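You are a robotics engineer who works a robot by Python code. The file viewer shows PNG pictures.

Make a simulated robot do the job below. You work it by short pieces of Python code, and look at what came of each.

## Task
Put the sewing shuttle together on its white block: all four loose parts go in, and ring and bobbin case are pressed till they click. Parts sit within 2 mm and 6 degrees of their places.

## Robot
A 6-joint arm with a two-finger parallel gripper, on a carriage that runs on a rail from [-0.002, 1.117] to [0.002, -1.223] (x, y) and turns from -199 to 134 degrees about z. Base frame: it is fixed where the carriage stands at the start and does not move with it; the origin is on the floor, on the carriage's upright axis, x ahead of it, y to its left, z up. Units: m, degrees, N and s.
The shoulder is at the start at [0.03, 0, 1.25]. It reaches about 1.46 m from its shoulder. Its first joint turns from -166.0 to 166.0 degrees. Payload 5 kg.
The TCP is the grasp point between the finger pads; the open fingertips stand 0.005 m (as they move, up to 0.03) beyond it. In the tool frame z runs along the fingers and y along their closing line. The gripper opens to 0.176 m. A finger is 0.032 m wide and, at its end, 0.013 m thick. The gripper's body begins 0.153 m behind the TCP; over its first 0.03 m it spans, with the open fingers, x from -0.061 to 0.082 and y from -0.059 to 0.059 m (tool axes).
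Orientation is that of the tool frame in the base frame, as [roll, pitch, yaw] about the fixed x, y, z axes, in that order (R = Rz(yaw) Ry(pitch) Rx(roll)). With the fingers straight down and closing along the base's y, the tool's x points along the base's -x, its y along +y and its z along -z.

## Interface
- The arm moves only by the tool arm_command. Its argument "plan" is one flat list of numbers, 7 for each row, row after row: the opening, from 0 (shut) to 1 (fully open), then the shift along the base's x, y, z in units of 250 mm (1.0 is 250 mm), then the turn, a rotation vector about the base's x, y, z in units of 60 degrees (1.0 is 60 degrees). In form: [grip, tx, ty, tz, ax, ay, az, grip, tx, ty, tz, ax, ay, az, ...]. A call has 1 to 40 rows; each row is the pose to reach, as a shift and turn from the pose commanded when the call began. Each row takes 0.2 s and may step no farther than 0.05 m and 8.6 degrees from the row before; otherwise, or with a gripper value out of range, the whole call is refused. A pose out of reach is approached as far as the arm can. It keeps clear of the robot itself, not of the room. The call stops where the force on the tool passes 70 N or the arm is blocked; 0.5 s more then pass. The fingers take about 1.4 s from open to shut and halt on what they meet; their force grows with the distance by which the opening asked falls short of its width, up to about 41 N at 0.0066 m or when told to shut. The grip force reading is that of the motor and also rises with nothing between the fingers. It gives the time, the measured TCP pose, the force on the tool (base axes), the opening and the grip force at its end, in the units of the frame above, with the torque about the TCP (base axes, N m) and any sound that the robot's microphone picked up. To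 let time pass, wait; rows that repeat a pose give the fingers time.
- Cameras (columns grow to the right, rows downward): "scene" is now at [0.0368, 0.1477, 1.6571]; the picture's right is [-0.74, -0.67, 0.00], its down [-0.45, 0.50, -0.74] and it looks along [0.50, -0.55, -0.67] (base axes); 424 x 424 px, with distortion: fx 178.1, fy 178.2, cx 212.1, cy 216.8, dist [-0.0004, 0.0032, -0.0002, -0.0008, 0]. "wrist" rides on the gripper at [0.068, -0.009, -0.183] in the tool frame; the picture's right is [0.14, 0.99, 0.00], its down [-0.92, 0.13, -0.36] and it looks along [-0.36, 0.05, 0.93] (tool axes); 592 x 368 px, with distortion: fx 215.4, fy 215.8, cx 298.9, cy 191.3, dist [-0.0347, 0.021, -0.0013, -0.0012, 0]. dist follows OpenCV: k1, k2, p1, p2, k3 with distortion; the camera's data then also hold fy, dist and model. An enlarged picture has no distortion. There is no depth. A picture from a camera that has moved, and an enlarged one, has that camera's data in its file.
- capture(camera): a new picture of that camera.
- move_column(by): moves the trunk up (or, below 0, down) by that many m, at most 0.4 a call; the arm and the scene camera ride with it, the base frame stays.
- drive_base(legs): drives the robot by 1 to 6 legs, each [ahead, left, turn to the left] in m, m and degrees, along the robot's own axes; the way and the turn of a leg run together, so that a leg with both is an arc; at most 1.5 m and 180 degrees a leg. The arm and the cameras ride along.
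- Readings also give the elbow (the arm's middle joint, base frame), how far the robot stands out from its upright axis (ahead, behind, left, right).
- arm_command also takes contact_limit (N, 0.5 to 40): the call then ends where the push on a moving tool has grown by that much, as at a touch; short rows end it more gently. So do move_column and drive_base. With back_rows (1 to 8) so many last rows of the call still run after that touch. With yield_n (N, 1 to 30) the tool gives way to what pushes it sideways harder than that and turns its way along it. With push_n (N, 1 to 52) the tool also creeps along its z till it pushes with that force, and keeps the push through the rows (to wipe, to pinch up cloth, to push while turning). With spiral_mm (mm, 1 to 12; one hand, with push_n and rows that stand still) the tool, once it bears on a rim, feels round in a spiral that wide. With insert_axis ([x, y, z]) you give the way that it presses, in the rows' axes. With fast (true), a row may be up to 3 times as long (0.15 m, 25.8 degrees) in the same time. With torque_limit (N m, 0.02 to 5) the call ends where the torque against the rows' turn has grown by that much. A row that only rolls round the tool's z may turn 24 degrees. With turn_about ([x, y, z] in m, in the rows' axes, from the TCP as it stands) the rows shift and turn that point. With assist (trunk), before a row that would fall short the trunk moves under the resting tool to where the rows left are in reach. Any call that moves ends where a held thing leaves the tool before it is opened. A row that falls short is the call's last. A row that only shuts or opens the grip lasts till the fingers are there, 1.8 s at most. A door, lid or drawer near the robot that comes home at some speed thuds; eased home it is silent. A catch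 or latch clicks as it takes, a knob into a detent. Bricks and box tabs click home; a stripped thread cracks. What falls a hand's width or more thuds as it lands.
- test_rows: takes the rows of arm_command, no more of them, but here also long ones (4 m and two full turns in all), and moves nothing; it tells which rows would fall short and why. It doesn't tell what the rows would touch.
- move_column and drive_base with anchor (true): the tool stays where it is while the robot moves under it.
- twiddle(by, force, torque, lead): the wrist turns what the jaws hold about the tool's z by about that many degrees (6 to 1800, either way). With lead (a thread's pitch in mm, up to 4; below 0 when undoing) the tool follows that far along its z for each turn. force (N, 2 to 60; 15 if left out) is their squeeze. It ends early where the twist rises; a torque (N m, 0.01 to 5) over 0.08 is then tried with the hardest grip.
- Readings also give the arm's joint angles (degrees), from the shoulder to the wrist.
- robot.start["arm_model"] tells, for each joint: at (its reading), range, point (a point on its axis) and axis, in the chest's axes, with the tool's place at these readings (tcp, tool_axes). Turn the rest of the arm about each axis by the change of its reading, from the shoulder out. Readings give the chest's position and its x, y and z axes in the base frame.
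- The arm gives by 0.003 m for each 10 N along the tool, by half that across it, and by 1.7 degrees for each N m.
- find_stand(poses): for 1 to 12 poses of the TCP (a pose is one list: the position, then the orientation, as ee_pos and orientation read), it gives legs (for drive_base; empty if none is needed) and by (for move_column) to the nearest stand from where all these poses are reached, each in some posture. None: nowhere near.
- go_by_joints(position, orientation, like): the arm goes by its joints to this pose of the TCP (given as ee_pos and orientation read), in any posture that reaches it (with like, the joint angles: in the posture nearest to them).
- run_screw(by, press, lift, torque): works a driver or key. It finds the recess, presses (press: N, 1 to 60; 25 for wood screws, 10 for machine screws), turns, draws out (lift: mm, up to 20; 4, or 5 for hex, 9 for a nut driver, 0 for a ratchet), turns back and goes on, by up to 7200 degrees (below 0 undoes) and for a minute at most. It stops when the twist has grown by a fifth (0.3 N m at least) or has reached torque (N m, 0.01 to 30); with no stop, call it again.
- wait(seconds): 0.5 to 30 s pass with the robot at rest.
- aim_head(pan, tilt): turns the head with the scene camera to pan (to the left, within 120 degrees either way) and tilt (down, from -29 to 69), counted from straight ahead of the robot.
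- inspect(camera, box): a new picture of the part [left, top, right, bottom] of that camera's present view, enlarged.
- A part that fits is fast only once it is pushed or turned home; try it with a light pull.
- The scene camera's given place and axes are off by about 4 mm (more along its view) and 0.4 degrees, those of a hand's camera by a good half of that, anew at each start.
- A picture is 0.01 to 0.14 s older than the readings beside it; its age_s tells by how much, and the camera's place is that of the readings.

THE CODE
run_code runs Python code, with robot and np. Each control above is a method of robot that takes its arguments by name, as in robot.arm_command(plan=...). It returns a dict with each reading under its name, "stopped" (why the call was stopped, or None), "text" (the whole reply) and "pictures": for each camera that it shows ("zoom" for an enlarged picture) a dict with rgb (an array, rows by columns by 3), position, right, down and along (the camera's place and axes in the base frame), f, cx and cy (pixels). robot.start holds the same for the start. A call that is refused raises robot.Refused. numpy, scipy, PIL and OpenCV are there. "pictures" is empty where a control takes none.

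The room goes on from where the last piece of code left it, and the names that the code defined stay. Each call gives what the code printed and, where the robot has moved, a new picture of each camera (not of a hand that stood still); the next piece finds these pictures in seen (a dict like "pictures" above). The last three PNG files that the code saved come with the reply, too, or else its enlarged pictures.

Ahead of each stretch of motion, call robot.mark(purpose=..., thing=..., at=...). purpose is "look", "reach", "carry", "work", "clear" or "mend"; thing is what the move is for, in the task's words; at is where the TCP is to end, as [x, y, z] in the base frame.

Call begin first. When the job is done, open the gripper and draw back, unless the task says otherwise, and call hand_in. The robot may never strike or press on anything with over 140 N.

Request:
begin()

```text
The code runs in /workdir/runs/start0.
t: 0.0
ee_pos: [0.1278, -0.6467, 1.1927]
orientation: [180.0, 0.0, 179.9]
force: [0.2, 0.3, -0.4]
torque: [0.04, 0.0, 0.0]
width: 0.1761
finger_force: 0.1
joint angles: [81.4, 22.9, 0.0, 112.8, 0.0, 44.3, -81.4]
elbow: [0.0752, -0.2887, 1.8277]
trunk travel left (down, up): [-0.217, 0.133]
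robot x, y, heading: [-0.0021, -0.0008, 0.2]
stands out: [0.247, 0.247, 1.348, 1.453]
chest position: [0.0004, 0.0001, 1.2503]
chest axes: [[1.0, 0.0, 0.0], [0.0, 1.0, 0.0], [0.0, 0.0, 1.0]]
head pan, tilt: [-47.7, 42.3]
at 0 s; pictures: scene, wrist
```

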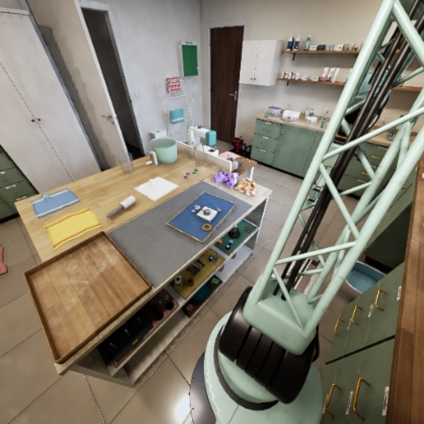

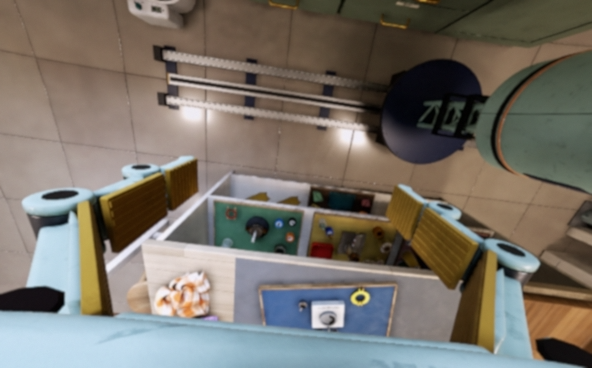

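```python
print(robot.start.keys())
print(robot.start['text'])
print(robot.start['arm_model'])
for k,v in robot.start['pictures'].items():
    print(k,{a:b for a,b in v.items() if a!='rgb'})
r=robot.inspect(camera='scene',box=[165,180,240,255])
print(r['text'])
z1=r['pictures']['zoom']
print({a:b for a,b in z1.items() if a!='rgb'}, z1['rgb'].shape)
r=robot.inspect(camera='wrist',box=[280,270,400,345])
z2=r['pictures']['zoom']
print({a:b for a,b in z2.items() if a!='rgb'}, z2['rgb'].shape)
```

```text
dict_keys(['stopped', 'text', 't', 'ee_pos', 'orientation', 'force', 'torque', 'width', 'finger_force', 'joint angles', 'elbow', 'trunk travel left (down, up)', 'robot x, y, heading', 'stands out', 'chest position', 'chest axes', 'head pan, tilt', 'pictures', 'arm_model'])
t: 0.0
ee_pos: [0.1278, -0.6467, 1.1927]
orientation: [180.0, 0.0, 179.9]
force: [0.2, 0.3, -0.4]
torque: [0.04, 0.0, 0.0]
width: 0.1761
finger_force: 0.1
joint angles: [81.4, 22.9, 0.0, 112.8, 0.0, 44.3, -81.4]
elbow: [0.0752, -0.2887, 1.8277]
trunk travel left (down, up): [-0.217, 0.133]
robot x, y, heading: [-0.0021, -0.0008, 0.2]
stands out: [0.247, 0.247, 1.348, 1.453]
chest position: [0.0004, 0.0001, 1.2503]
chest axes: [[1.0, 0.0, 0.0], [0.0, 1.0, 0.0], [0.0, 0.0, 1.0]]
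head pan, tilt: [-47.7, 42.3]
{'at': [81.45, 22.89, 0.0, 112.84, -0.01, 44.27, -81.45], 'range': [[-164.0, 164.0], [-84.0, 118.0], [0.0, 0.0], [2.0, 147.0], [-164.0, 164.0], [-115.0, 115.0], [-172.0, 172.0]], 'point': [[0.03, 0.0, -0.178], [0.03, 0.0, 0.0], [0.0413, -0.075, 0.1795], [0.0737, -0.2909, 0.5809], [0.0942, -0.4267, 0.5045], [0.1274, -0.6474, 0.2755], [0.1273, -0.6474, 0.2055]], 'axis': [[0.0, 0.0, -1.0], [0.9889, 0.1487, 0.0], [0.0, 0.0, 0.0], [0.9889, 0.1487, 0.0], [0.1038, -0.6902, -0.7161], [0.9889, 0.1488, -0.0001], [-0.0001, 0.0, -1.0]], 'slides': [False, False, False, False, False, False, False], 'tcp': [0.1273, -0.6474, -0.0575], 'tool_axes': [[-1.0, 0.0, 0.0001], [0.0, 1.0, 0.0], [-0.0001, 0.0, -1.0]]}
scene {'position': array([0.0368, 0.1477, 1.6571]), 'right': array([-0.7394, -0.6733,  0.    ]), 'down': array([-0.4533,  0.4978, -0.7394]), 'along': array([ 0.4978, -0.5467, -0.6733]), 'f': 178.1, 'cx': 212.1, 'cy': 216.8, 'fy': 178.2, 'dist': array([-0.0004,  0.0032, -0.0002, -0.0008,  0.    ]), 'model': 'radial', 'age_s': 0.024}
wrist {'position': array([ 0.0609, -0.6562,  1.3768]), 'right': array([-0.139 ,  0.9903,  0.0012]), 'down': array([0.9227, 0.1292, 0.3632]), 'along': array([ 0.3595,  0.0517, -0.9318]), 'f': 215.4, 'cx': 298.9, 'cy': 191.3, 'fy': 215.8, 'dist': array([-0.0347,  0.021 , -0.0013, -0.0012,  0.    ]), 'model': 'radial', 'age_s': 0.019}
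5.66 times; it has an f, cx and cy of its own
{'position': array([0.0368, 0.1477, 1.6571]), 'right': array([-0.7394, -0.6733,  0.    ]), 'down': array([-0.4533,  0.4978, -0.7394]), 'along': array([ 0.4978, -0.5467, -0.6733]), 'f': 1007.3, 'cx': 266.2, 'cy': 207.7, 'age_s': 0.024} (424, 424, 3)
{'position': array([ 0.0609, -0.6562,  1.3768]), 'right': array([-0.139 ,  0.9903,  0.0012]), 'down': array([0.9227, 0.1292, 0.3632]), 'along': array([ 0.3595,  0.0517, -0.9318]), 'f': 1039.8, 'cx': 93.1, 'cy': -381.4, 'age_s': 0.019} (373, 592, 3)
at 0 s; pictures: 002_zoom.png, 003_zoom.png
```

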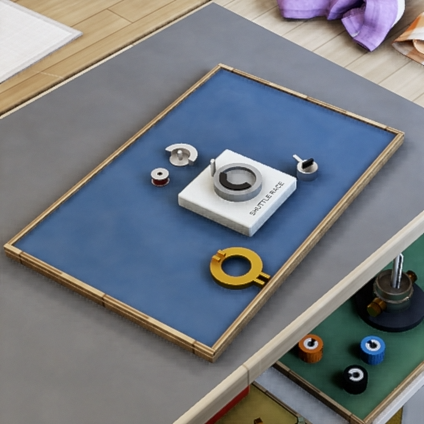

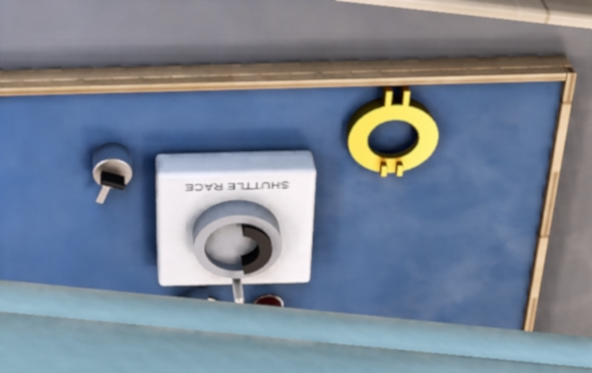

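```python
from PIL import Image
import cv2
def save(rgb,name,scale=1):
    im=Image.fromarray(rgb)
    if scale!=1: im=im.resize((int(im.width*scale),int(im.height*scale)),Image.BICUBIC)
    im.save(name)
def zoom(cam,box,name=None,scale=1):
    z=robot.inspect(camera=cam,box=box)['pictures']['zoom']
    if name: save(z['rgb'],name,scale)
    return z
a=zoom('scene',[188,198,226,236],'a.png',2.2)
print(a['f'])
b=zoom('wrist',[294,283,374,333],'b.png',1.8)
print(b['f'])
```

```text
1988.5
1558.8
at 0 s; pictures: a.png, b.png
```

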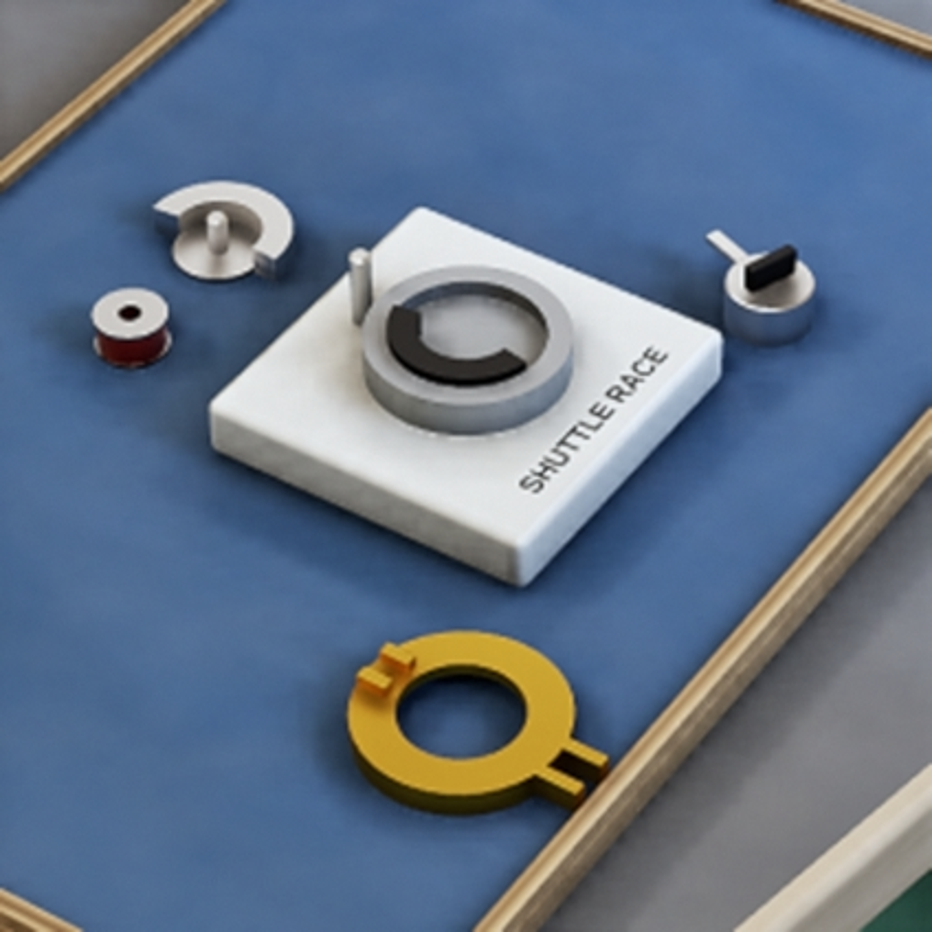

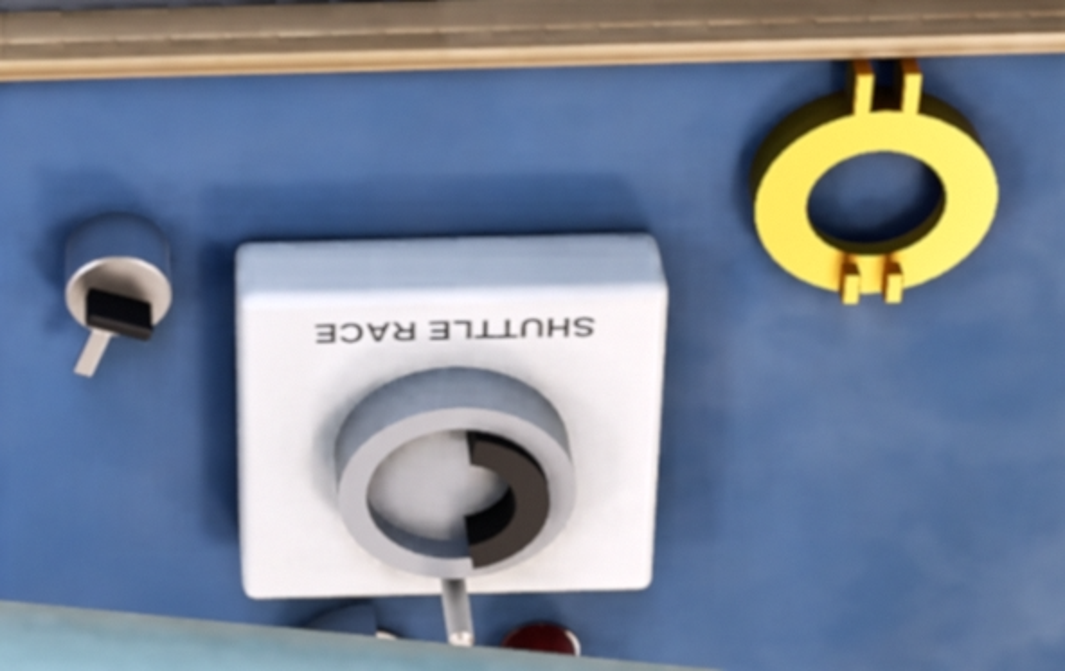

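```python
def ray(p,u,v,s=1):
    # u,v in picture scaled by s
    u=(u+0.5)/s-0.5; v=(v+0.5)/s-0.5
    if 'dist' in p:
        K=np.array([[p['f'],0,p['cx']],[0,p['fy'],p['cy']],[0,0,1]])
        x,y=cv2.undistortPoints(np.array([[[u,v]]],float),K,np.array(p['dist']))[0,0]
    else:
        x=(u-p['cx'])/p['f']; y=(v-p['cy'])/p['f']
    d=p['along']+x*p['right']+y*p['down']
    return np.array(p['position']),d/np.linalg.norm(d)
def tri(*rays):
    A=np.zeros((3,3));B=np.zeros(3)
    for o,d in rays:
        M=np.eye(3)-np.outer(d,d);A+=M;B+=M@o
    X=np.linalg.solve(A,B)
    return X,[round(float(np.linalg.norm(np.cross(X-o,d))),4) for o,d in rays]
def onz(p,u,v,z,s=1):
    o,d=ray(p,u,v,s); return o+d*(z-o[2])/d[2]
def proj(p,X,s=1):
    X=np.atleast_2d(X)-p['position']
    x=X@p['right']/(X@p['along']);y=X@p['down']/(X@p['along'])
    if 'dist' in p:
        k1,k2,p1,p2,k3=p['dist'];r2=x*x+y*y;g=1+k1*r2+k2*r2*r2
        x,y=x*g+2*p1*x*y+p2*(r2+2*x*x),y*g+p1*(r2+2*y*y)+2*p2*x*y
    u=x*p['f']+p['cx'];v=y*p.get('fy',p['f'])+p['cy']
    return np.c_[(u+.5)*s-.5,(v+.5)*s-.5]
np.set_printoptions(precision=4,suppress=True)
for n,pa,pb in [('blk near-left',(522,547),(667,287)),('blk near-right',(722,337),(238,296)),('blk far-left',(210,405),(650,587)),('blk far-right',(418,206),(245,597)),('ring ctr',(462,710),(876,203)),('pin top',(359,255),(461,640)),('race ctr',(468,334),(456,492)),('horn tip',(713,235),(83,375)),('latch',(771,258),(120,328))]:
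    print(n,*tri(ray(a,*pa,2.2),ray(b,*pb,1.8)))
```

```text
blk near-left [ 0.5958 -0.4385  0.8923] [0.0016, 0.0016]
blk near-right [ 0.6138 -0.5367  0.8905] [0.002, 0.002]
blk far-left [ 0.6923 -0.4218  0.8938] [0.0015, 0.0015]
blk far-right [ 0.7105 -0.5194  0.8929] [0.0016, 0.0016]
ring ctr [ 0.5727 -0.392   0.8838] [0.0014, 0.0014]
pin top [ 0.6866 -0.4732  0.9165] [0.0012, 0.0012]
race ctr [ 0.6529 -0.4792  0.9048] [0.0015, 0.0015]
horn tip [ 0.6451 -0.5688  0.8894] [0.0021, 0.0021]
latch [ 0.6199 -0.5639  0.8975] [0.0017, 0.0017]
at 0 s; pictures: none, as the robot has not moved
```

```python
for n,pa,z in [('blk bottom corner',(522,587),0.875),('hook base ctr',(217,249),0.877),('hook stud top',(217,215),0.893),('hook end1',(153,207),0.885),('hook end1 in',(178,216),0.885),('hook end2',(277,259),0.885),('hook end2 in',(254,250),0.885),('bobbin top',(129,312),0.887),('case top',(769,283),0.89)]:
    print(n,onz(a,*pa,z,2.2))
for yaw in [180,150,-150,90,-90]:
    print(yaw,robot.find_stand(poses=[[0.74,-0.48,0.89,180,0,yaw],[0.57,-0.39,0.88,180,0,yaw],[0.62,-0.565,0.89,180,0,yaw],[0.74,-0.48,1.0,180,0,yaw]])['text'])
```

```text
blk bottom corner [ 0.5963 -0.4396  0.875 ]
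hook base ctr [ 0.7508 -0.4803  0.877 ]
hook stud top [ 0.7468 -0.4777  0.893 ]
hook end1 [ 0.77   -0.4746  0.885 ]
hook end1 in [ 0.762  -0.4766  0.885 ]
hook end2 [ 0.7281 -0.482   0.885 ]
hook end2 in [ 0.7356 -0.4804  0.885 ]
bobbin top [ 0.74   -0.4374  0.887 ]
case top [ 0.6172 -0.561   0.89  ]
180 legs: []
by: 0.0
150 legs: []
by: 0.0
-150 legs: []
by: 0.0
90 legs: []
by: 0.0
-90 legs: []
by: 0.0
at 0 s; pictures: scene, wrist
```

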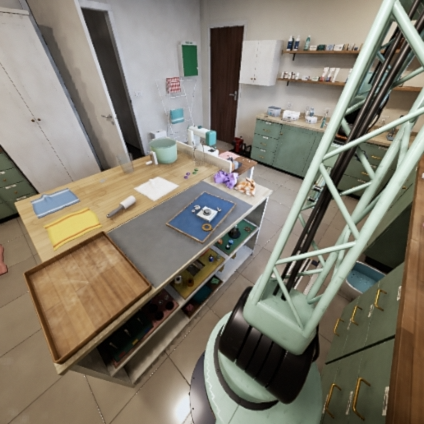

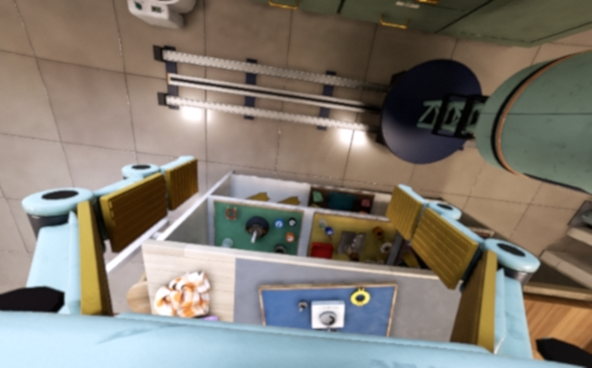

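```python
from scipy.spatial.transform import Rotation as Rot
W=0.176
cmd={'p':np.array(robot.start['ee_pos'],float),'R':Rot.from_euler('xyz',robot.start['orientation'],degrees=True),'g':1.0}
last=robot.start
def RY(yaw): return Rot.from_euler('xyz',[180,0,yaw],degrees=True)
def show(r):
    print({k:r[k] for k in ['t','ee_pos','orientation','force','torque','width','finger_force','joint angles','stopped'] if k in r})
    for l in r['text'].split('\n'):
        if l.split(':')[0] not in ['t','ee_pos','orientation','force','torque','width','finger_force','joint angles','elbow','trunk travel left (down, up)','robot x, y, heading','stands out','chest position','chest axes','head pan, tilt']: print('  >',l)
def rows_for(poses):
    plan=[]
    for g,p,R in poses:
        plan+= [float(np.clip(g,0,1))]+list((np.array(p)-cmd['p'])/0.25)+list((R*cmd['R'].inv()).as_rotvec(degrees=True)/60)
    return [float(x) for x in plan]
def run(poses,**kw):
    global last
    r=robot.arm_command(plan=rows_for(poses),**kw)
    g,p,R=poses[-1]
    cmd.update(p=np.array(p,float),R=R,g=g)
    last=r; show(r)
    if r['stopped']: print('!! commanded pose unknown')
    return r
def line(p,R=None,w=None,step=0.04,astep=7.5,nmin=2,start=None):
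    g0,p0,R0=start if start else (cmd['g'],cmd['p'],cmd['R'])
    p=np.array(p,float); R=R0 if R is None else R; g=g0 if w is None else w/W
    rv=(R*R0.inv()).as_rotvec(degrees=True)
    n=max(nmin,int(np.ceil(1.5*max(np.linalg.norm(p-p0)/step,np.linalg.norm(rv)/astep))))
    out=[]
    for i in range(1,n+1):
        t=i/n; s=3*t*t-2*t**3
        out.append((g0+(g-g0)*s,p0+(p-p0)*s,Rot.from_rotvec(rv*s,degrees=True)*R0))
    return out
robot.mark(purpose='reach',thing='shuttle hook',at=[0.725,-0.482,0.985])
P=line([0.725,-0.482,0.985],RY(190),0.07,step=0.048)
print(len(P),robot.test_rows(plan=rows_for(P))['text'])
r=run(P)
```

```text
21 every row is in reach
{'t': 4.6, 'ee_pos': [0.7238, -0.4839, 0.9834], 'orientation': [179.9, -0.1, -169.9], 'force': [-0.7, 0.9, -0.1], 'torque': [-0.04, -0.01, 0.0], 'width': 0.0725, 'finger_force': 0.1, 'joint angles': [34.8, 48.0, 0.0, 92.6, 0.0, 39.6, -45.0], 'stopped': None}
  > joints allow a turn about the tool's z of: [210.0, -120.0]
at 5 s; pictures: scene, wrist
```

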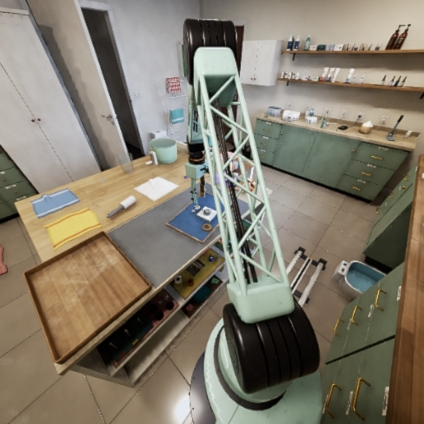

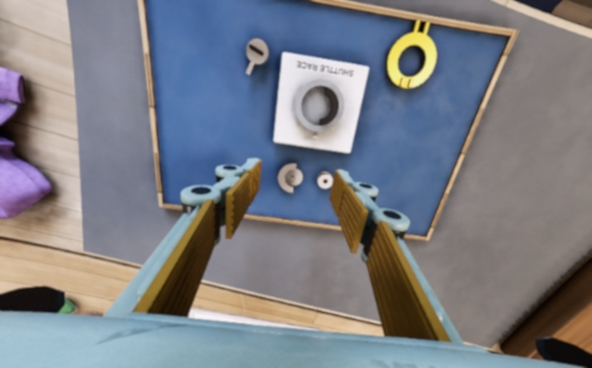

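```python
c=robot.capture(camera='wrist'); print(c['text'])
V1={}
V1['full']=c['pictures']['wrist']
V1['race']=zoom('wrist',[270,72,368,146],'a.png',2)
V1['hook']=zoom('wrist',[260,148,358,208],'b.png',2)
V1['ring']=zoom('wrist',[362,14,460,94],'c.png',2)
V1['case']=zoom('wrist',[208,26,306,86])
V1['blk']=zoom('wrist',[266,44,376,160])
for k,v in V1.items(): print(k,v['rgb'].shape,{a:b for a,b in v.items() if a!='rgb'})
```

```text
taken
full (368, 592, 3) {'position': array([ 0.6606, -0.5053,  1.1681]), 'right': array([-0.3123,  0.95  ,  0.0006]), 'down': array([0.8858, 0.291 , 0.3615]), 'along': array([ 0.3433,  0.1134, -0.9323]), 'f': 215.4, 'cx': 298.9, 'cy': 191.3, 'fy': 215.8, 'dist': array([-0.0347,  0.021 , -0.0013, -0.0012,  0.    ]), 'model': 'radial', 'age_s': 0.023}
race (373, 592, 3) {'position': array([ 0.6606, -0.5053,  1.1681]), 'right': array([-0.3123,  0.95  ,  0.0006]), 'down': array([0.8858, 0.291 , 0.3615]), 'along': array([ 0.3433,  0.1134, -0.9323]), 'f': 1073.6, 'cx': 193.9, 'cy': 598.8, 'age_s': 0.023}
hook (373, 592, 3) {'position': array([ 0.6606, -0.5053,  1.1681]), 'right': array([-0.3123,  0.95  ,  0.0006]), 'down': array([0.8858, 0.291 , 0.3615]), 'along': array([ 0.3433,  0.1134, -0.9323]), 'f': 1297.5, 'cx': 234.3, 'cy': 266.5, 'age_s': 0.023}
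ring (373, 592, 3) {'position': array([ 0.6606, -0.5053,  1.1681]), 'right': array([-0.3123,  0.95  ,  0.0006]), 'down': array([0.8858, 0.291 , 0.3615]), 'along': array([ 0.3433,  0.1134, -0.9323]), 'f': 990.4, 'cx': -226.9, 'cy': 823.1, 'age_s': 0.023}
case (373, 592, 3) {'position': array([ 0.6606, -0.5053,  1.1681]), 'right': array([-0.3123,  0.95  ,  0.0006]), 'down': array([0.8858, 0.291 , 0.3615]), 'along': array([ 0.3433,  0.1134, -0.9323]), 'f': 1286.5, 'cx': 547.8, 'cy': 999.9, 'age_s': 0.023}
blk (373, 592, 3) {'position': array([ 0.6606, -0.5053,  1.1681]), 'right': array([-0.3123,  0.95  ,  0.0006]), 'down': array([0.8858, 0.291 , 0.3615]), 'along': array([ 0.3433,  0.1134, -0.9323]), 'f': 684.3, 'cx': 224.2, 'cy': 472.5, 'age_s': 0.023}
at 5 s; pictures: a.png, b.png, c.png
```

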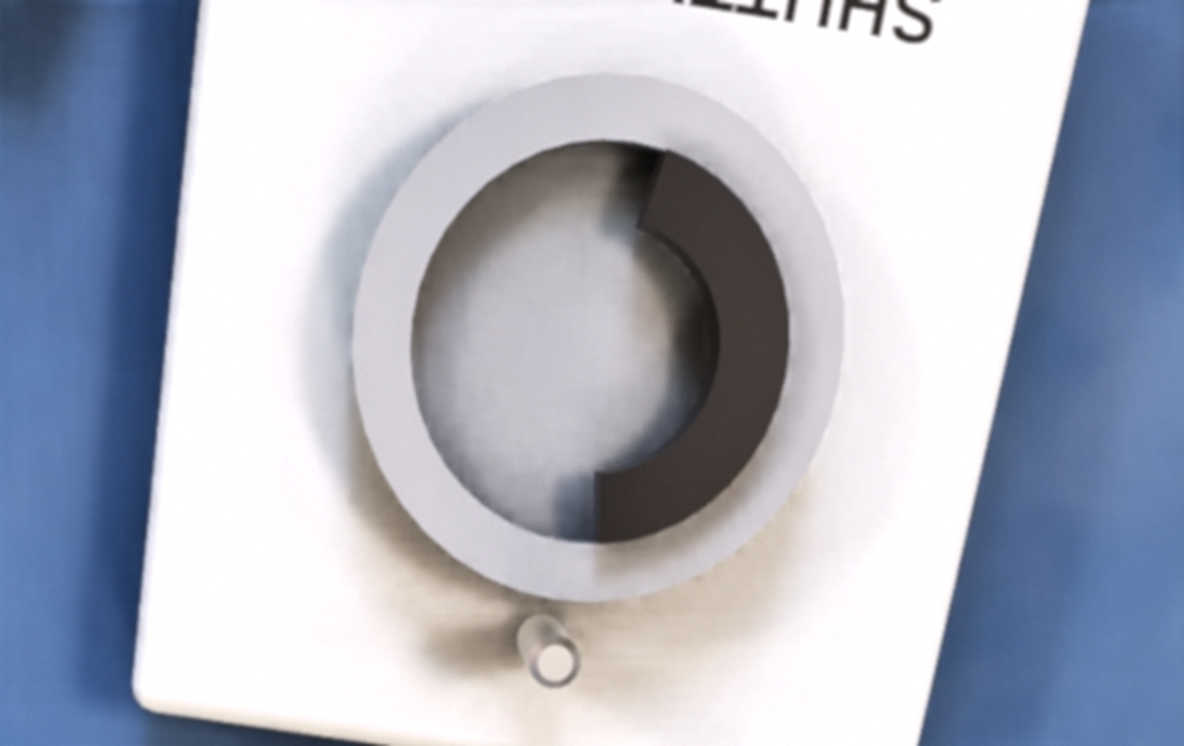

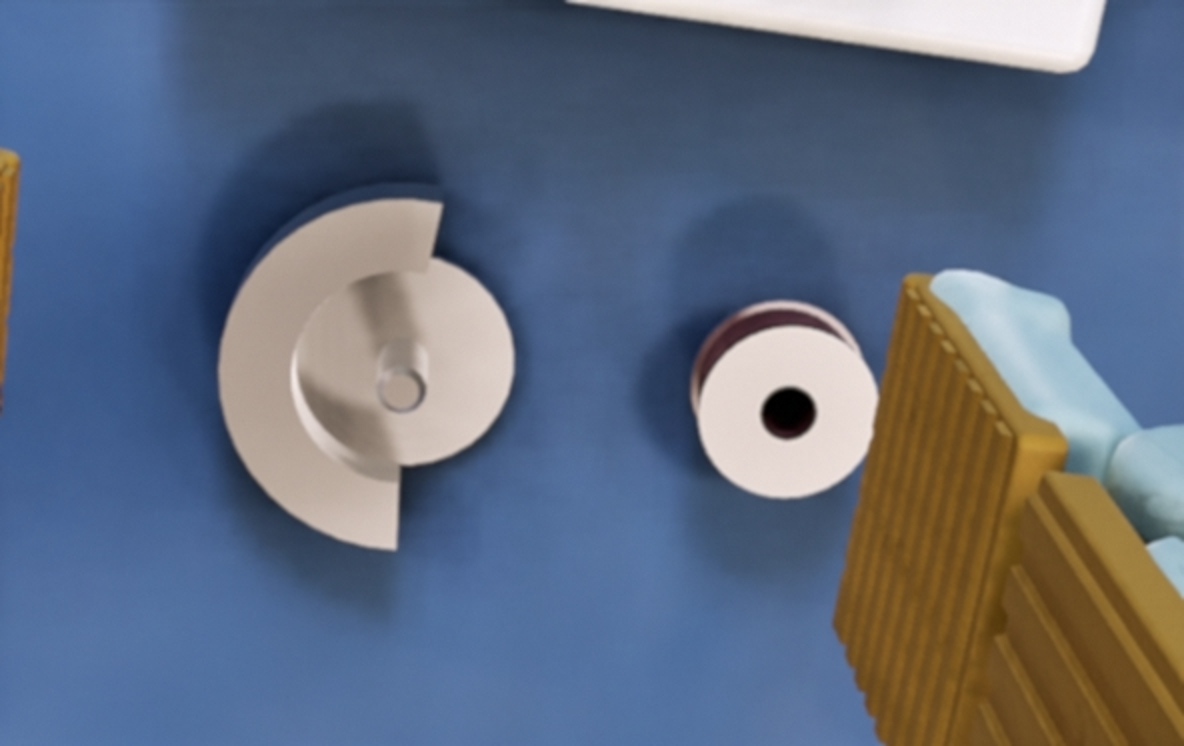

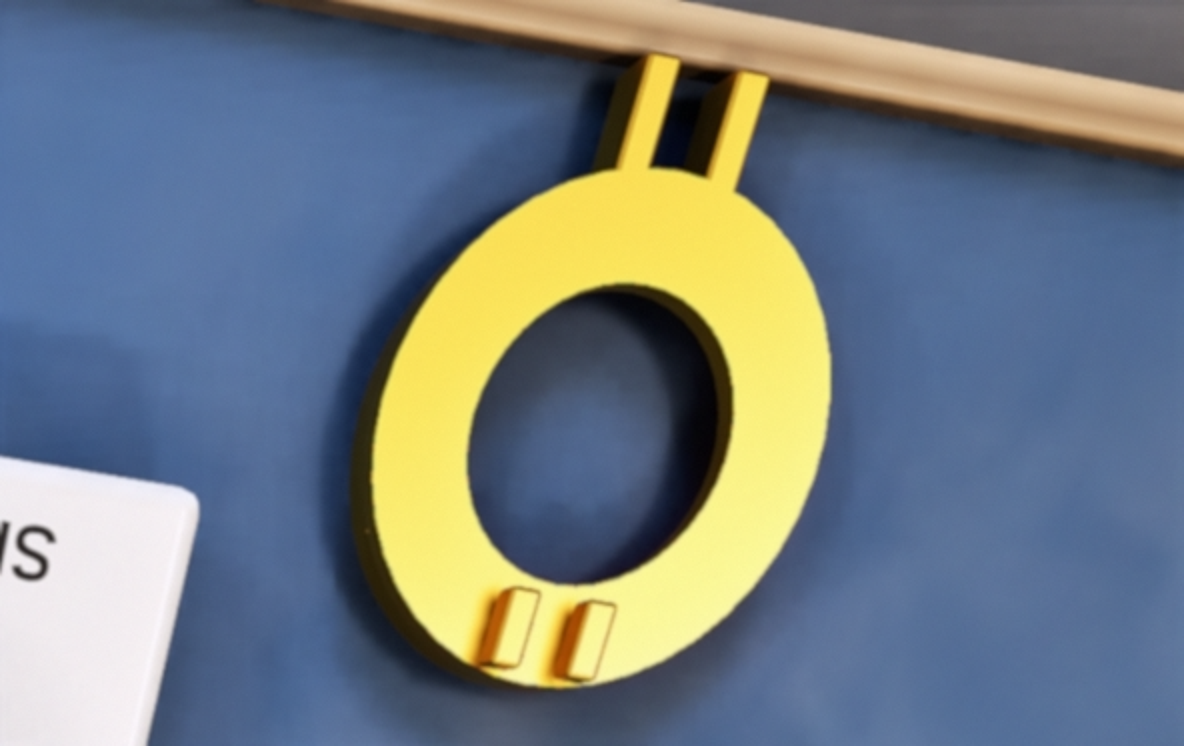

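```python
save(V1['case']['rgb'],'a.png',2)
V1['fing']=zoom('wrist',[200,140,390,260],'b.png',2)
S1=zoom('scene',[184,180,222,218],'c.png',2.2)
print('pin top',tri(ray(b,461,640,1.8),ray(V1['race'],555,661,2)),tri(ray(a,359,255,2.2),ray(V1['race'],555,661,2)))
print('drv corner in1',tri(ray(b,472,463,1.8),ray(V1['race'],641,226,2)),tri(ray(a,505,349,2.2),ray(V1['race'],641,226,2)))
print('drv corner out2',tri(ray(b,473,568,1.8),ray(V1['race'],599,543,2)),tri(ray(a,398,304,2.2),ray(V1['race'],599,543,2)))
print('stud top',tri(ray(a,217,215,2.2),ray(V1['hook'],402,388,2)))
print('hook end1',tri(ray(a,153,207,2.2),ray(V1['hook'],397,550,2)))
print('hook end2',tri(ray(a,275,261,2.2),ray(V1['hook'],443,202,2)))
print('bobbin',tri(ray(a,129,312,2.2),ray(V1['hook'],789,412,2)))
print('fork1',tri(ray(a,609,759,2.2),ray(V1['ring'],648,54,2)),tri(ray(b,856,72,1.8),ray(V1['ring'],648,54,2)))
```

```text
pin top (array([ 0.6839, -0.4761,  0.9201]), [0.0015, 0.0015]) (array([ 0.6863, -0.4757,  0.9133]), [0.0018, 0.0018])
drv corner in1 (array([ 0.638 , -0.4815,  0.9108]), [0.0019, 0.0019]) (array([ 0.639 , -0.4817,  0.9043]), [0.0016, 0.0016])
drv corner out2 (array([ 0.6707, -0.4747,  0.9118]), [0.0016, 0.0016]) (array([ 0.6722, -0.4748,  0.905 ]), [0.0011, 0.0011])
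stud top (array([ 0.7509, -0.4831,  0.8869]), [0.0014, 0.0014])
hook end1 (array([ 0.7717, -0.4774,  0.8819]), [0.0011, 0.0011])
hook end2 (array([ 0.7302, -0.4849,  0.8809]), [0.0014, 0.0014])
bobbin (array([ 0.7406, -0.4396,  0.8846]), [0.0015, 0.0015])
fork1 (array([ 0.5342, -0.4077,  0.8797]), [0.0022, 0.0022]) (array([ 0.5345, -0.4089,  0.8851]), [0.002, 0.002])
at 5 s; pictures: a.png, b.png, c.png
```

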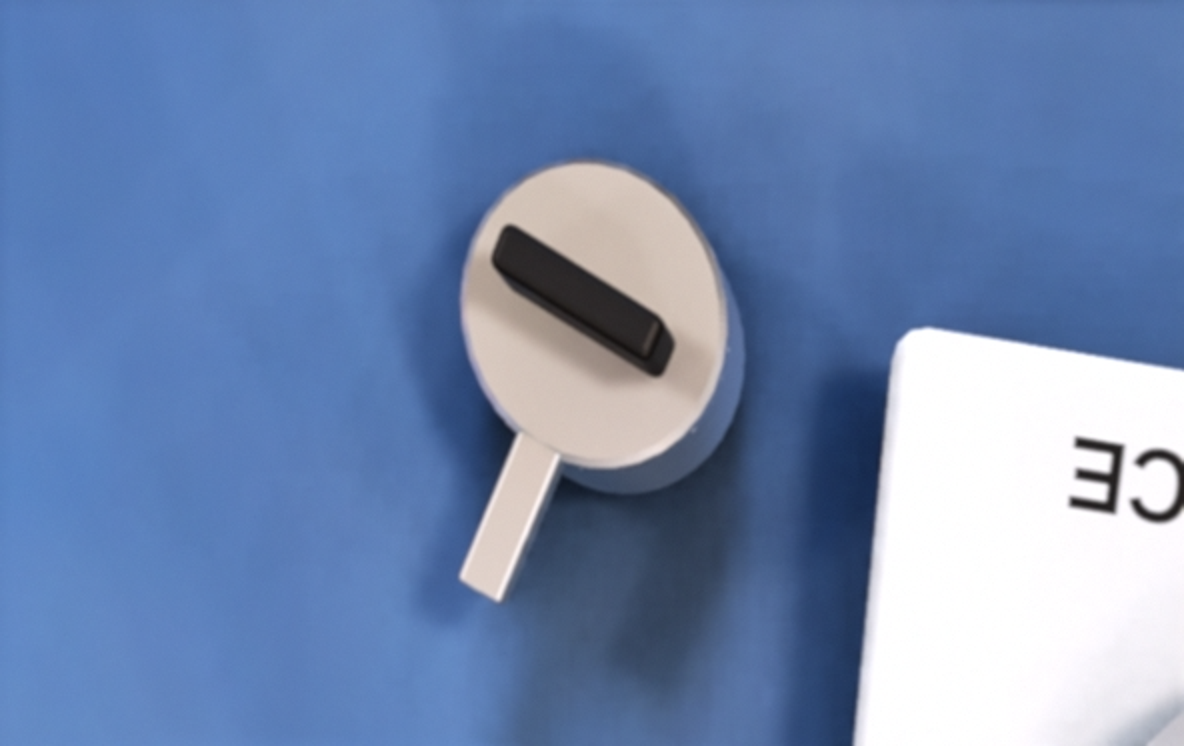

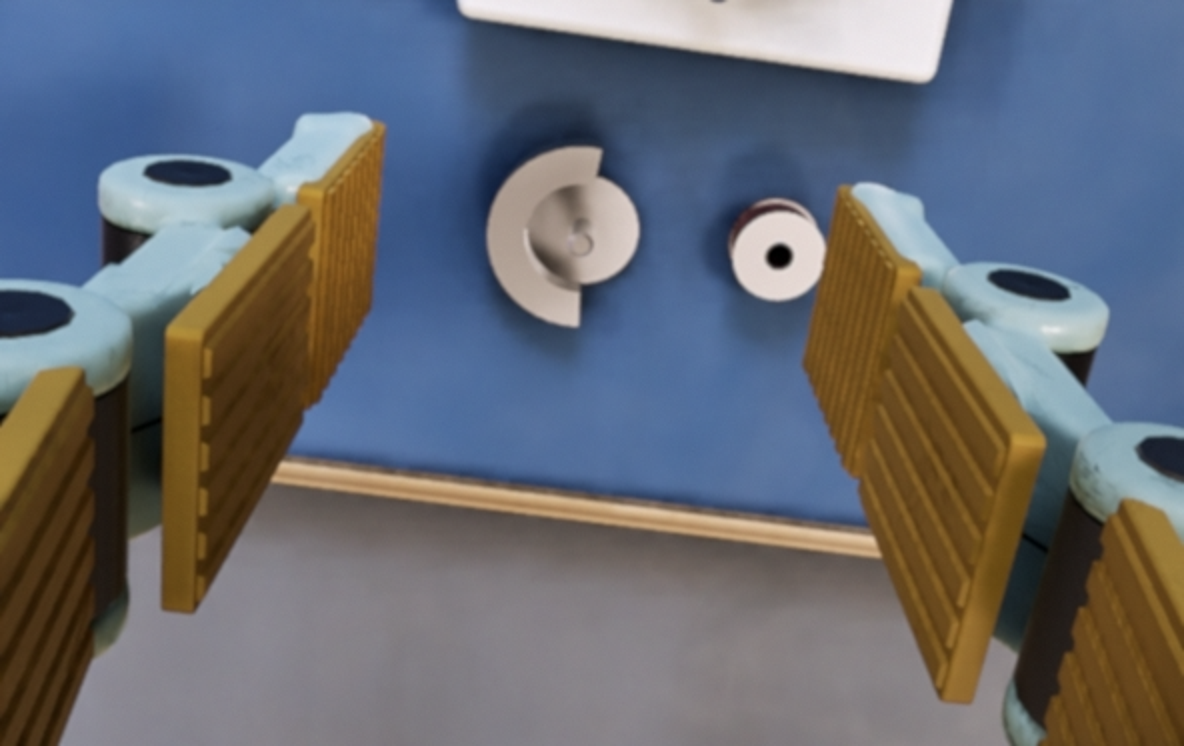

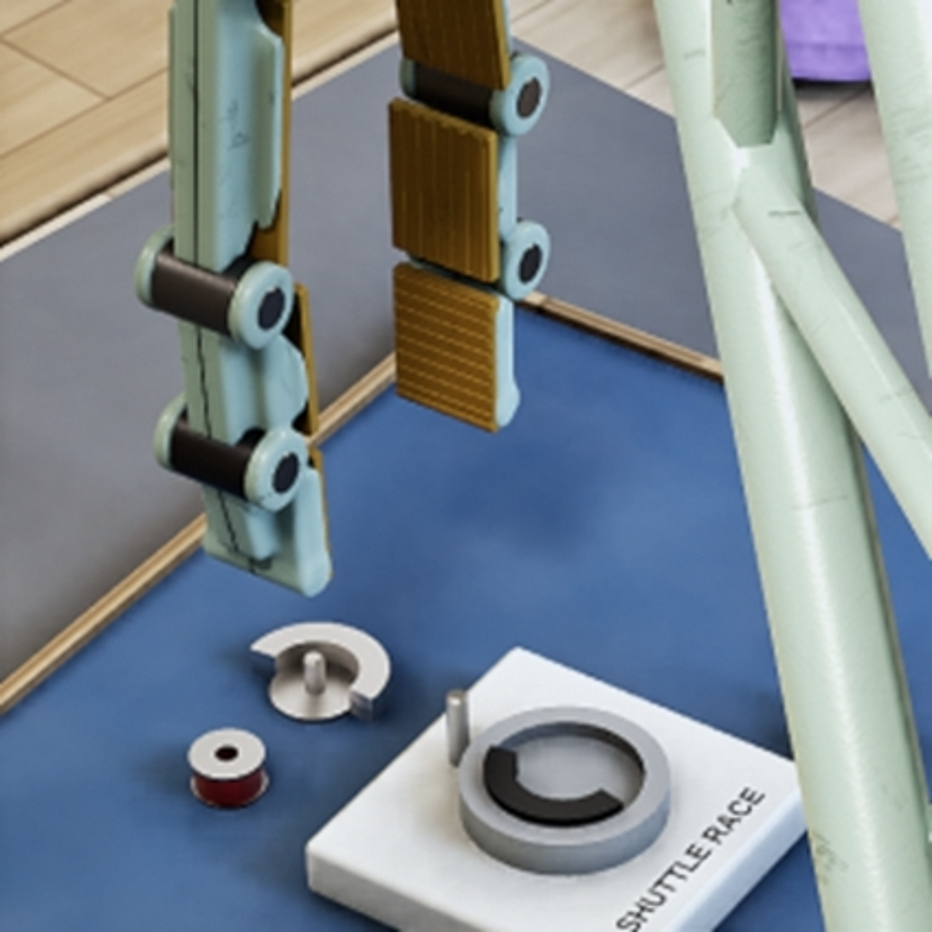

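```python
print(c.keys())
w0=robot.start['pictures']['wrist']
def camR(p):
    M=np.c_[p['right'],p['down'],p['along']]
    U,_,Vt=np.linalg.svd(M); return U@Vt
Rt0=Rot.from_euler('xyz',robot.start['orientation'],degrees=True).as_matrix()
Rtc=Rt0.T@camR(w0); ttc=Rt0.T@(w0['position']-np.array(robot.start['ee_pos']))
print(Rtc.T,ttc)
def toolpose(p):
    Rt=camR(p)@Rtc.T; return p['position']-Rt@ttc,Rt
tp,Rt=toolpose(V1['full']); print(tp,Rot.from_matrix(Rt).as_euler('xyz',degrees=True))
tp_,Rt_=toolpose(r['pictures']['wrist']) if r['pictures'] else (None,None); print(tp_)
for n,uv in [('Lf',(385,124)),('Lr',(372,305)),('Rf',(839,187)),('Rr',(804,365))]:
    o,d=ray(V1['fing'],*uv,2); o=Rt.T@(o-tp); d=Rt.T@d
    print(n,[ (o+d*(z-o[2])/d[2]) for z in (0.015,0.02,0.025,0.03)])
for n,uv,s in [('Lf',(385,124),(494,432)),('Lr',(372,305),(396,391))]:
    X,e=tri(ray(V1['fing'],*uv,2),ray(S1,*s,2.2)); print(n,Rt.T@(X-tp),e)
```

```text
dict_keys(['stopped', 'text', 'taken', 'pictures'])
[[ 0.1408  0.99   -0.0012]
 [-0.9225  0.1307 -0.3632]
 [-0.3594  0.0523  0.9317]] [ 0.0669 -0.0096 -0.1841]
[ 0.7245 -0.4843  0.9839] [-179.9486   -0.0954 -169.8964]
None
Lf [array([ 0.0166, -0.0376,  0.015 ]), array([ 0.0153, -0.0384,  0.02  ]), array([ 0.0141, -0.0391,  0.025 ]), array([ 0.0128, -0.0398,  0.03  ])]
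Lr [array([-0.0131, -0.0374,  0.015 ]), array([-0.0151, -0.0381,  0.02  ]), array([-0.0171, -0.0388,  0.025 ]), array([-0.0191, -0.0395,  0.03  ])]
Rf [array([0.0166, 0.0327, 0.015 ]), array([0.0153, 0.0338, 0.02  ]), array([0.0141, 0.0348, 0.025 ]), array([0.0128, 0.0359, 0.03  ])]
Rr [array([-0.0136,  0.0331,  0.015 ]), array([-0.0157,  0.0341,  0.02  ]), array([-0.0177,  0.0352,  0.025 ]), array([-0.0197,  0.0363,  0.03  ])]
Lf [ 0.0127 -0.0387  0.0263] [0.0011, 0.0011]
Lr [-0.0186 -0.0382  0.0249] [0.0016, 0.0016]
at 5 s; pictures: none, as the robot has not moved
```

```python
from scipy.ndimage import map_coordinates, gaussian_filter
from scipy.optimize import least_squares
def circ(cx,cy,z,r,ang): 
    t=np.radians(ang); return np.c_[cx+r*np.cos(t),cy+r*np.sin(t),np.full(len(t),z)]
def back(p,uv,z):
    x=(uv[:,0]-p['cx'])/p['f'];y=(uv[:,1]-p['cy'])/p['f']
    d=p['along']+x[:,None]*p['right']+y[:,None]*p['down']
    return p['position']+d*((z-p['position'][2])/d[:,2])[:,None]
def fitc(X,r=None):
    c0=X[:,:2].mean(0)
    if r is None:
        A=np.c_[2*(X[:,:2]-c0),np.ones(len(X))];s=np.linalg.lstsq(A,((X[:,:2]-c0)**2).sum(1),rcond=None)[0]
        x0=[*(c0+s[:2]),np.sqrt(s[2]+s[0]**2+s[1]**2)]
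        s=least_squares(lambda q:(np.linalg.norm(X[:,:2]-q[:2],axis=1)-q[2])*1e3,x0,loss='cauchy',f_scale=0.08,x_scale=1e-3)
        return s.x,s.fun
    q0,_=fitc(X)
    s=least_squares(lambda q:(np.linalg.norm(X[:,:2]-q[:2],axis=1)-r)*1e3,q0[:2],loss='cauchy',f_scale=0.08,x_scale=1e-3)
    return np.r_[s.x,r],s.fun
def edge_at(p,uv,nrm,w):
    img=gaussian_filter(p['rgb'].astype(float),(0.7,0.7,0))
    ts=np.arange(-w,w+0.01,0.1); out=[]
    for q,n in zip(uv,nrm):
        pts=q+ts[:,None]*n
        if pts.min()<1 or pts[:,0].max()>img.shape[1]-2 or pts[:,1].max()>img.shape[0]-2: continue
        pr=np.stack([map_coordinates(img[...,k],[pts[:,1],pts[:,0]],order=1) for k in range(3)],1)
        pr=gaussian_filter(pr,(5,0),mode='nearest')
        g=np.linalg.norm(np.gradient(pr,axis=0),axis=1); i=g.argmax()
        if 5<i<len(ts)-6: out.append(pts[i])
    return np.array(out)
def edgecirc(p,pts,z,s=2,arcs=((0,360),),w=3.5,r=None,q=None):
    if q is None: q,_=fitc(np.array([onz(p,u,v,z,s) for u,v in pts]))
    ang=np.concatenate([np.arange(a0,a1,4.) for a0,a1 in arcs])
    for it in range(3):
        uv=proj(p,circ(q[0],q[1],z,q[2],ang)); tg=proj(p,circ(q[0],q[1],z,q[2],ang+.5))-uv
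        n=np.c_[tg[:,1],-tg[:,0]];n/=np.linalg.norm(n,axis=1)[:,None]
        e=edge_at(p,uv,n,w if it==0 else 2.5)
        q,res=fitc(back(p,e,z),r)
    keep=np.abs(res)<max(2.5*np.median(np.abs(res))*1.48,0.03)
    return q,e[keep],float(np.median(np.abs(res)))
def overlay(p,sets,name,s=2):
    im=np.array(Image.fromarray(p['rgb']).resize((int(p['rgb'].shape[1]*s),int(p['rgb'].shape[0]*s)),Image.BICUBIC))
    for e in sets:
        for u,v in e: cv2.circle(im,(int(round((u+.5)*s-.5)),int(round((v+.5)*s-.5))),1,(255,0,0),-1)
    Image.fromarray(im).save(name)
OBS=[] # (view, pic, feature, edge pts)
def add(view,p,feat,pts,z,s=2,**kw):
    q,e,m=edgecirc(p,pts,z,s,**kw); print(view,feat,q,len(e),round(m,3)); OBS.append((view,p,feat,e)); return q
add('V1',V1['race'],'race_o',[(605,72),(353,340),(590,602),(844,330)],0.907,arcs=((-110,60),(70,220)))
add('V1',V1['race'],'race_i',[(605,139),(412,340),(595,543),(790,335)],0.907)
add('V1',V1['ring'],'ring_o',[(660,167),(372,480),(550,688),(831,380)],0.882,arcs=((-150,-20),(30,170)))
add('V1',V1['ring'],'ring_i',[(625,283),(468,455),(575,585),(733,410)],0.882)
add('V1',V1['hook'],'bob_o',[(790,325),(699,412),(785,498),(870,380)],0.887,arcs=((-190,60),))
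add('V1',V1['hook'],'bob_i',[(789,386),(762,412),(789,439),(817,412)],0.887)
add('V1',V1['hook'],'hook_o',[(420,198),(219,372),(390,550)],0.883,arcs=((-165,5),))
add('V1',V1['hook'],'hook_b',[(450,262),(515,360),(420,465)],0.876,arcs=((20,170),))
add('V1',V1['case'],'case_o',[(585,160),(461,300),(600,468),(727,330)],0.889,arcs=((20,340),))
add('V0',b,'ring_o',[(755,210),(997,195),(885,110),(820,283),(940,277)],0.885,1.8,arcs=((-150,-20),(40,170)))
add('V0',b,'ring_i',[(807,207),(945,200),(878,151),(875,254)],0.885,1.8)
add('V0',b,'race_i',[(367,497),(549,497),(455,430),(455,568)],0.909,1.8)
add('V0',b,'race_o',[(338,497),(575,497),(455,408),(455,578)],0.909,1.8,w=2.5)
add('S',a,'ring_o',[(348,710),(577,710),(460,631),(460,795)],0.88,2.2,arcs=((-150,-20),(40,170)))
add('S',a,'ring_i',[(397,710),(527,710),(460,664),(460,758)],0.88,2.2)
add('S',a,'race_i',[(385,330),(552,333),(468,280),(468,386)],0.905,2.2)
add('S',a,'bob_o',[(91,312),(168,312),(129,288),(129,336)],0.885,2.2)
for v,p,n,s in [('V0',b,'a.png',1.8),('S',a,'b.png',2.2),('V1',V1['race'],'c.png',2)]:
    overlay(p,[o[3] for o in OBS if o[1] is p],n,s)
```

```text
V1 race_o [ 0.6514 -0.4833  0.0278] 77 0.025
V1 race_i [ 0.6513 -0.4831  0.0213] 80 0.038
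V1 ring_o [ 0.5704 -0.396   0.0282] 67 0.025
V1 ring_i [ 0.5704 -0.396   0.0164] 88 0.014
V1 bob_o [ 0.7387 -0.4411  0.0103] 57 0.014
V1 bob_i [ 0.7387 -0.4411  0.0031] 90 0.015
V1 hook_o [ 0.7498 -0.4839  0.0212] 42 0.019
V1 hook_b [ 0.7498 -0.484   0.0131] 38 0.014
V1 case_o [ 0.619  -0.568   0.0121] 71 0.059
V0 ring_o [ 0.5735 -0.3924  0.0283] 65 0.052
V0 ring_i [ 0.5735 -0.3923  0.0163] 89 0.039
V0 race_i [ 0.6543 -0.4795  0.0216] 49 0.096
V0 race_o [ 0.6506 -0.4804  0.028 ] 81 0.056
S ring_o [ 0.5734 -0.3931  0.0282] 59 0.065
S ring_i [ 0.5735 -0.3932  0.0164] 90 0.059
S race_i [ 0.6512 -0.4778  0.0214] 81 0.061
S bob_o [ 0.7414 -0.4388  0.0104] 90 0.072
at 5 s; pictures: a.png, b.png, c.png
```

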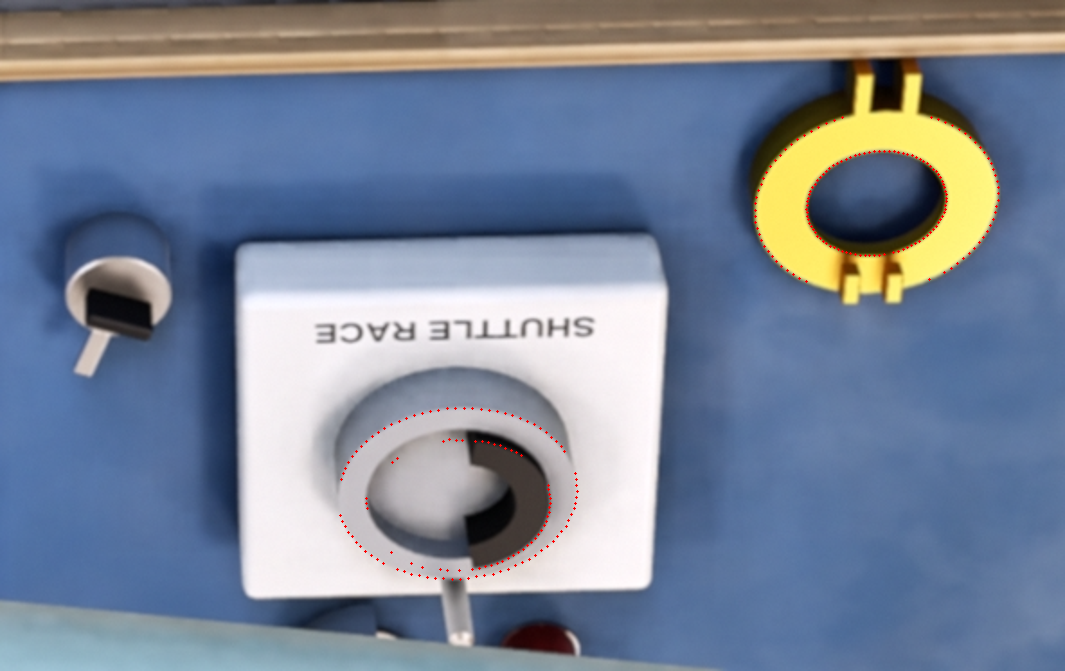

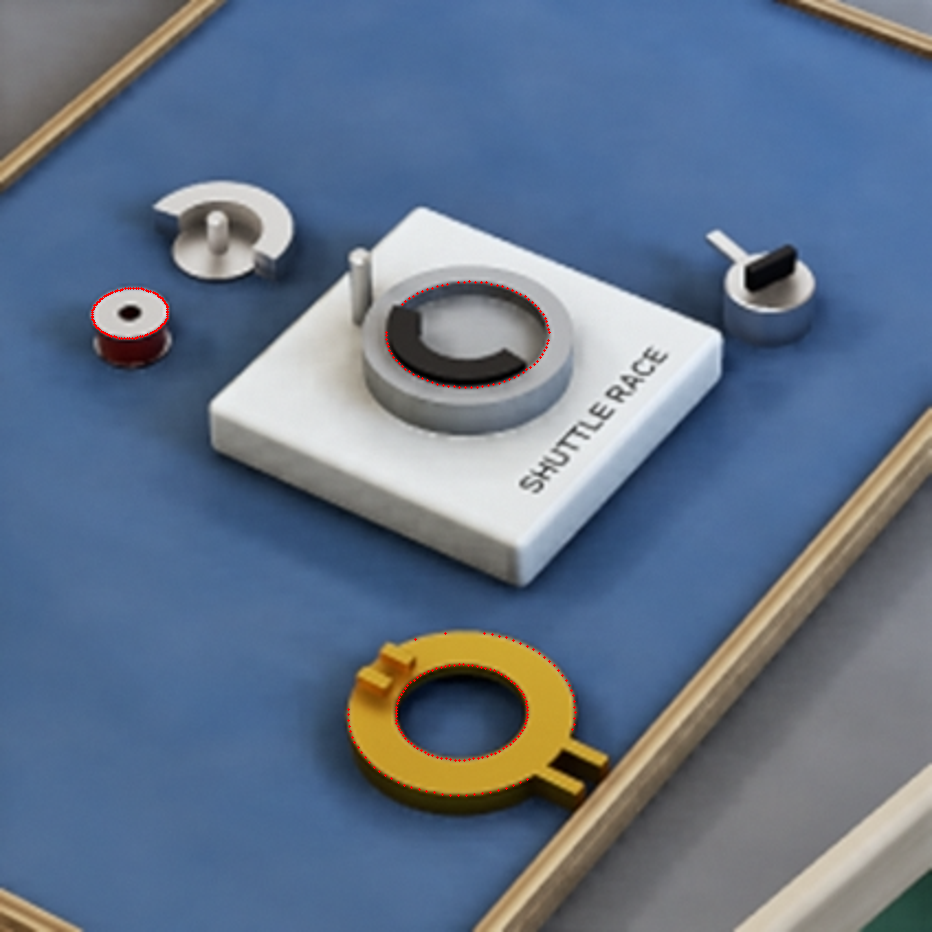

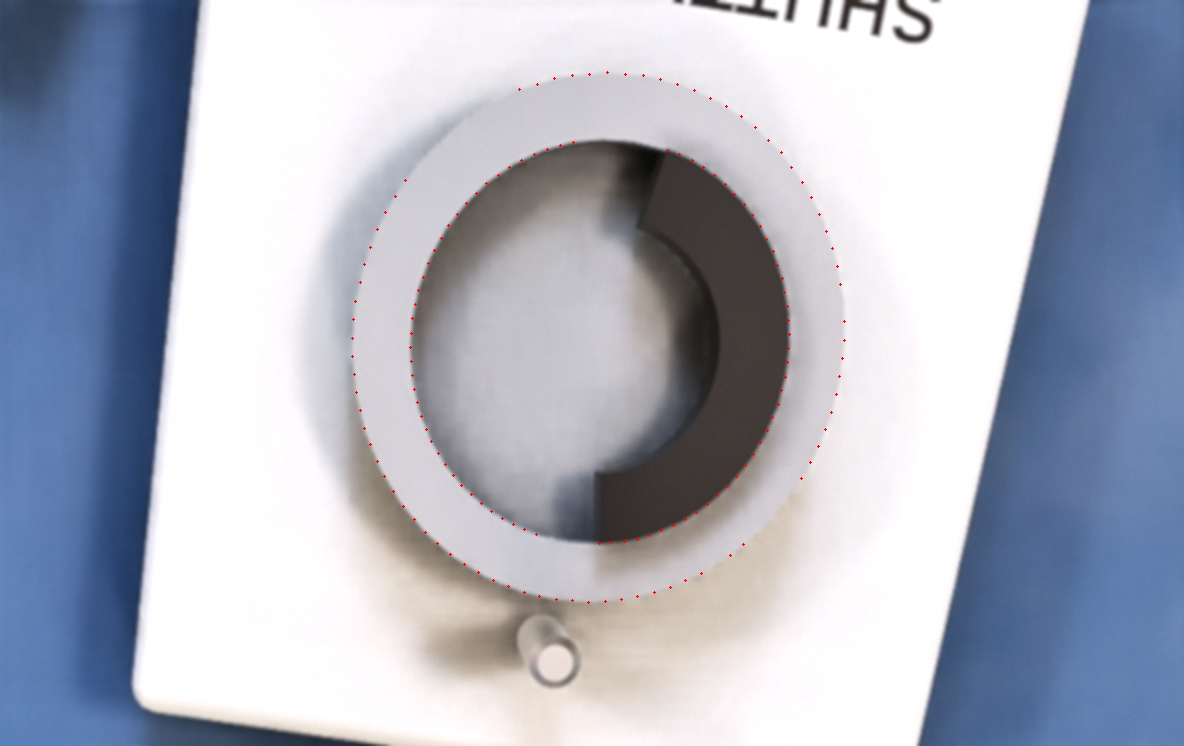

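```python
OBS=[o for o in OBS if not(o[0]=='V0' and o[2]=='race_i')]
def angs(p,c,z,pts,s=2):
    for uv in pts:
        X=onz(p,*uv,z,s)[:2]-c; print(uv,round(np.degrees(np.arctan2(X[1],X[0])),2),round(np.linalg.norm(X)*1e3,2))
print('hook');angs(V1['hook'],[0.7498,-0.4839],0.883,[(397,550),(443,202),(427,273)])
print('driver');angs(V1['race'],[0.6513,-0.4832],0.9065,[(599,543),(601,473),(641,226),(669,150)])
print('pin');angs(V1['race'],[0.6513,-0.4832],0.917,[(555,661)])
robot.mark(purpose='reach',thing='shuttle hook',at=[0.7495,-0.4815,0.93])
r=run(line([0.7495,-0.4815,0.93],RY(190),0.022,step=0.02))
```

```text
hook
(397, 550) 15.95 21.24
(443, 202) -174.69 21.32
(427, 273) -174.85 12.89
driver
(599, 543) 20.53 21.29
(601, 473) 21.69 13.54
(641, 226) 179.09 13.26
(669, 150) 178.81 21.36
pin
(555, 661) 10.2 33.77
{'t': 6.1, 'ee_pos': [0.7495, -0.4806, 0.9296], 'orientation': [180.0, -0.3, -169.9], 'force': [0.7, -0.2, -0.1], 'torque': [0.01, -0.03, -0.02], 'width': 0.0223, 'finger_force': 0.0, 'joint angles': [33.7, 52.7, 0.0, 89.6, -0.3, 37.9, -43.7], 'stopped': None}
  > joints allow a turn about the tool's z of: [210.0, -120.0]
at 6 s; pictures: scene, wrist
```

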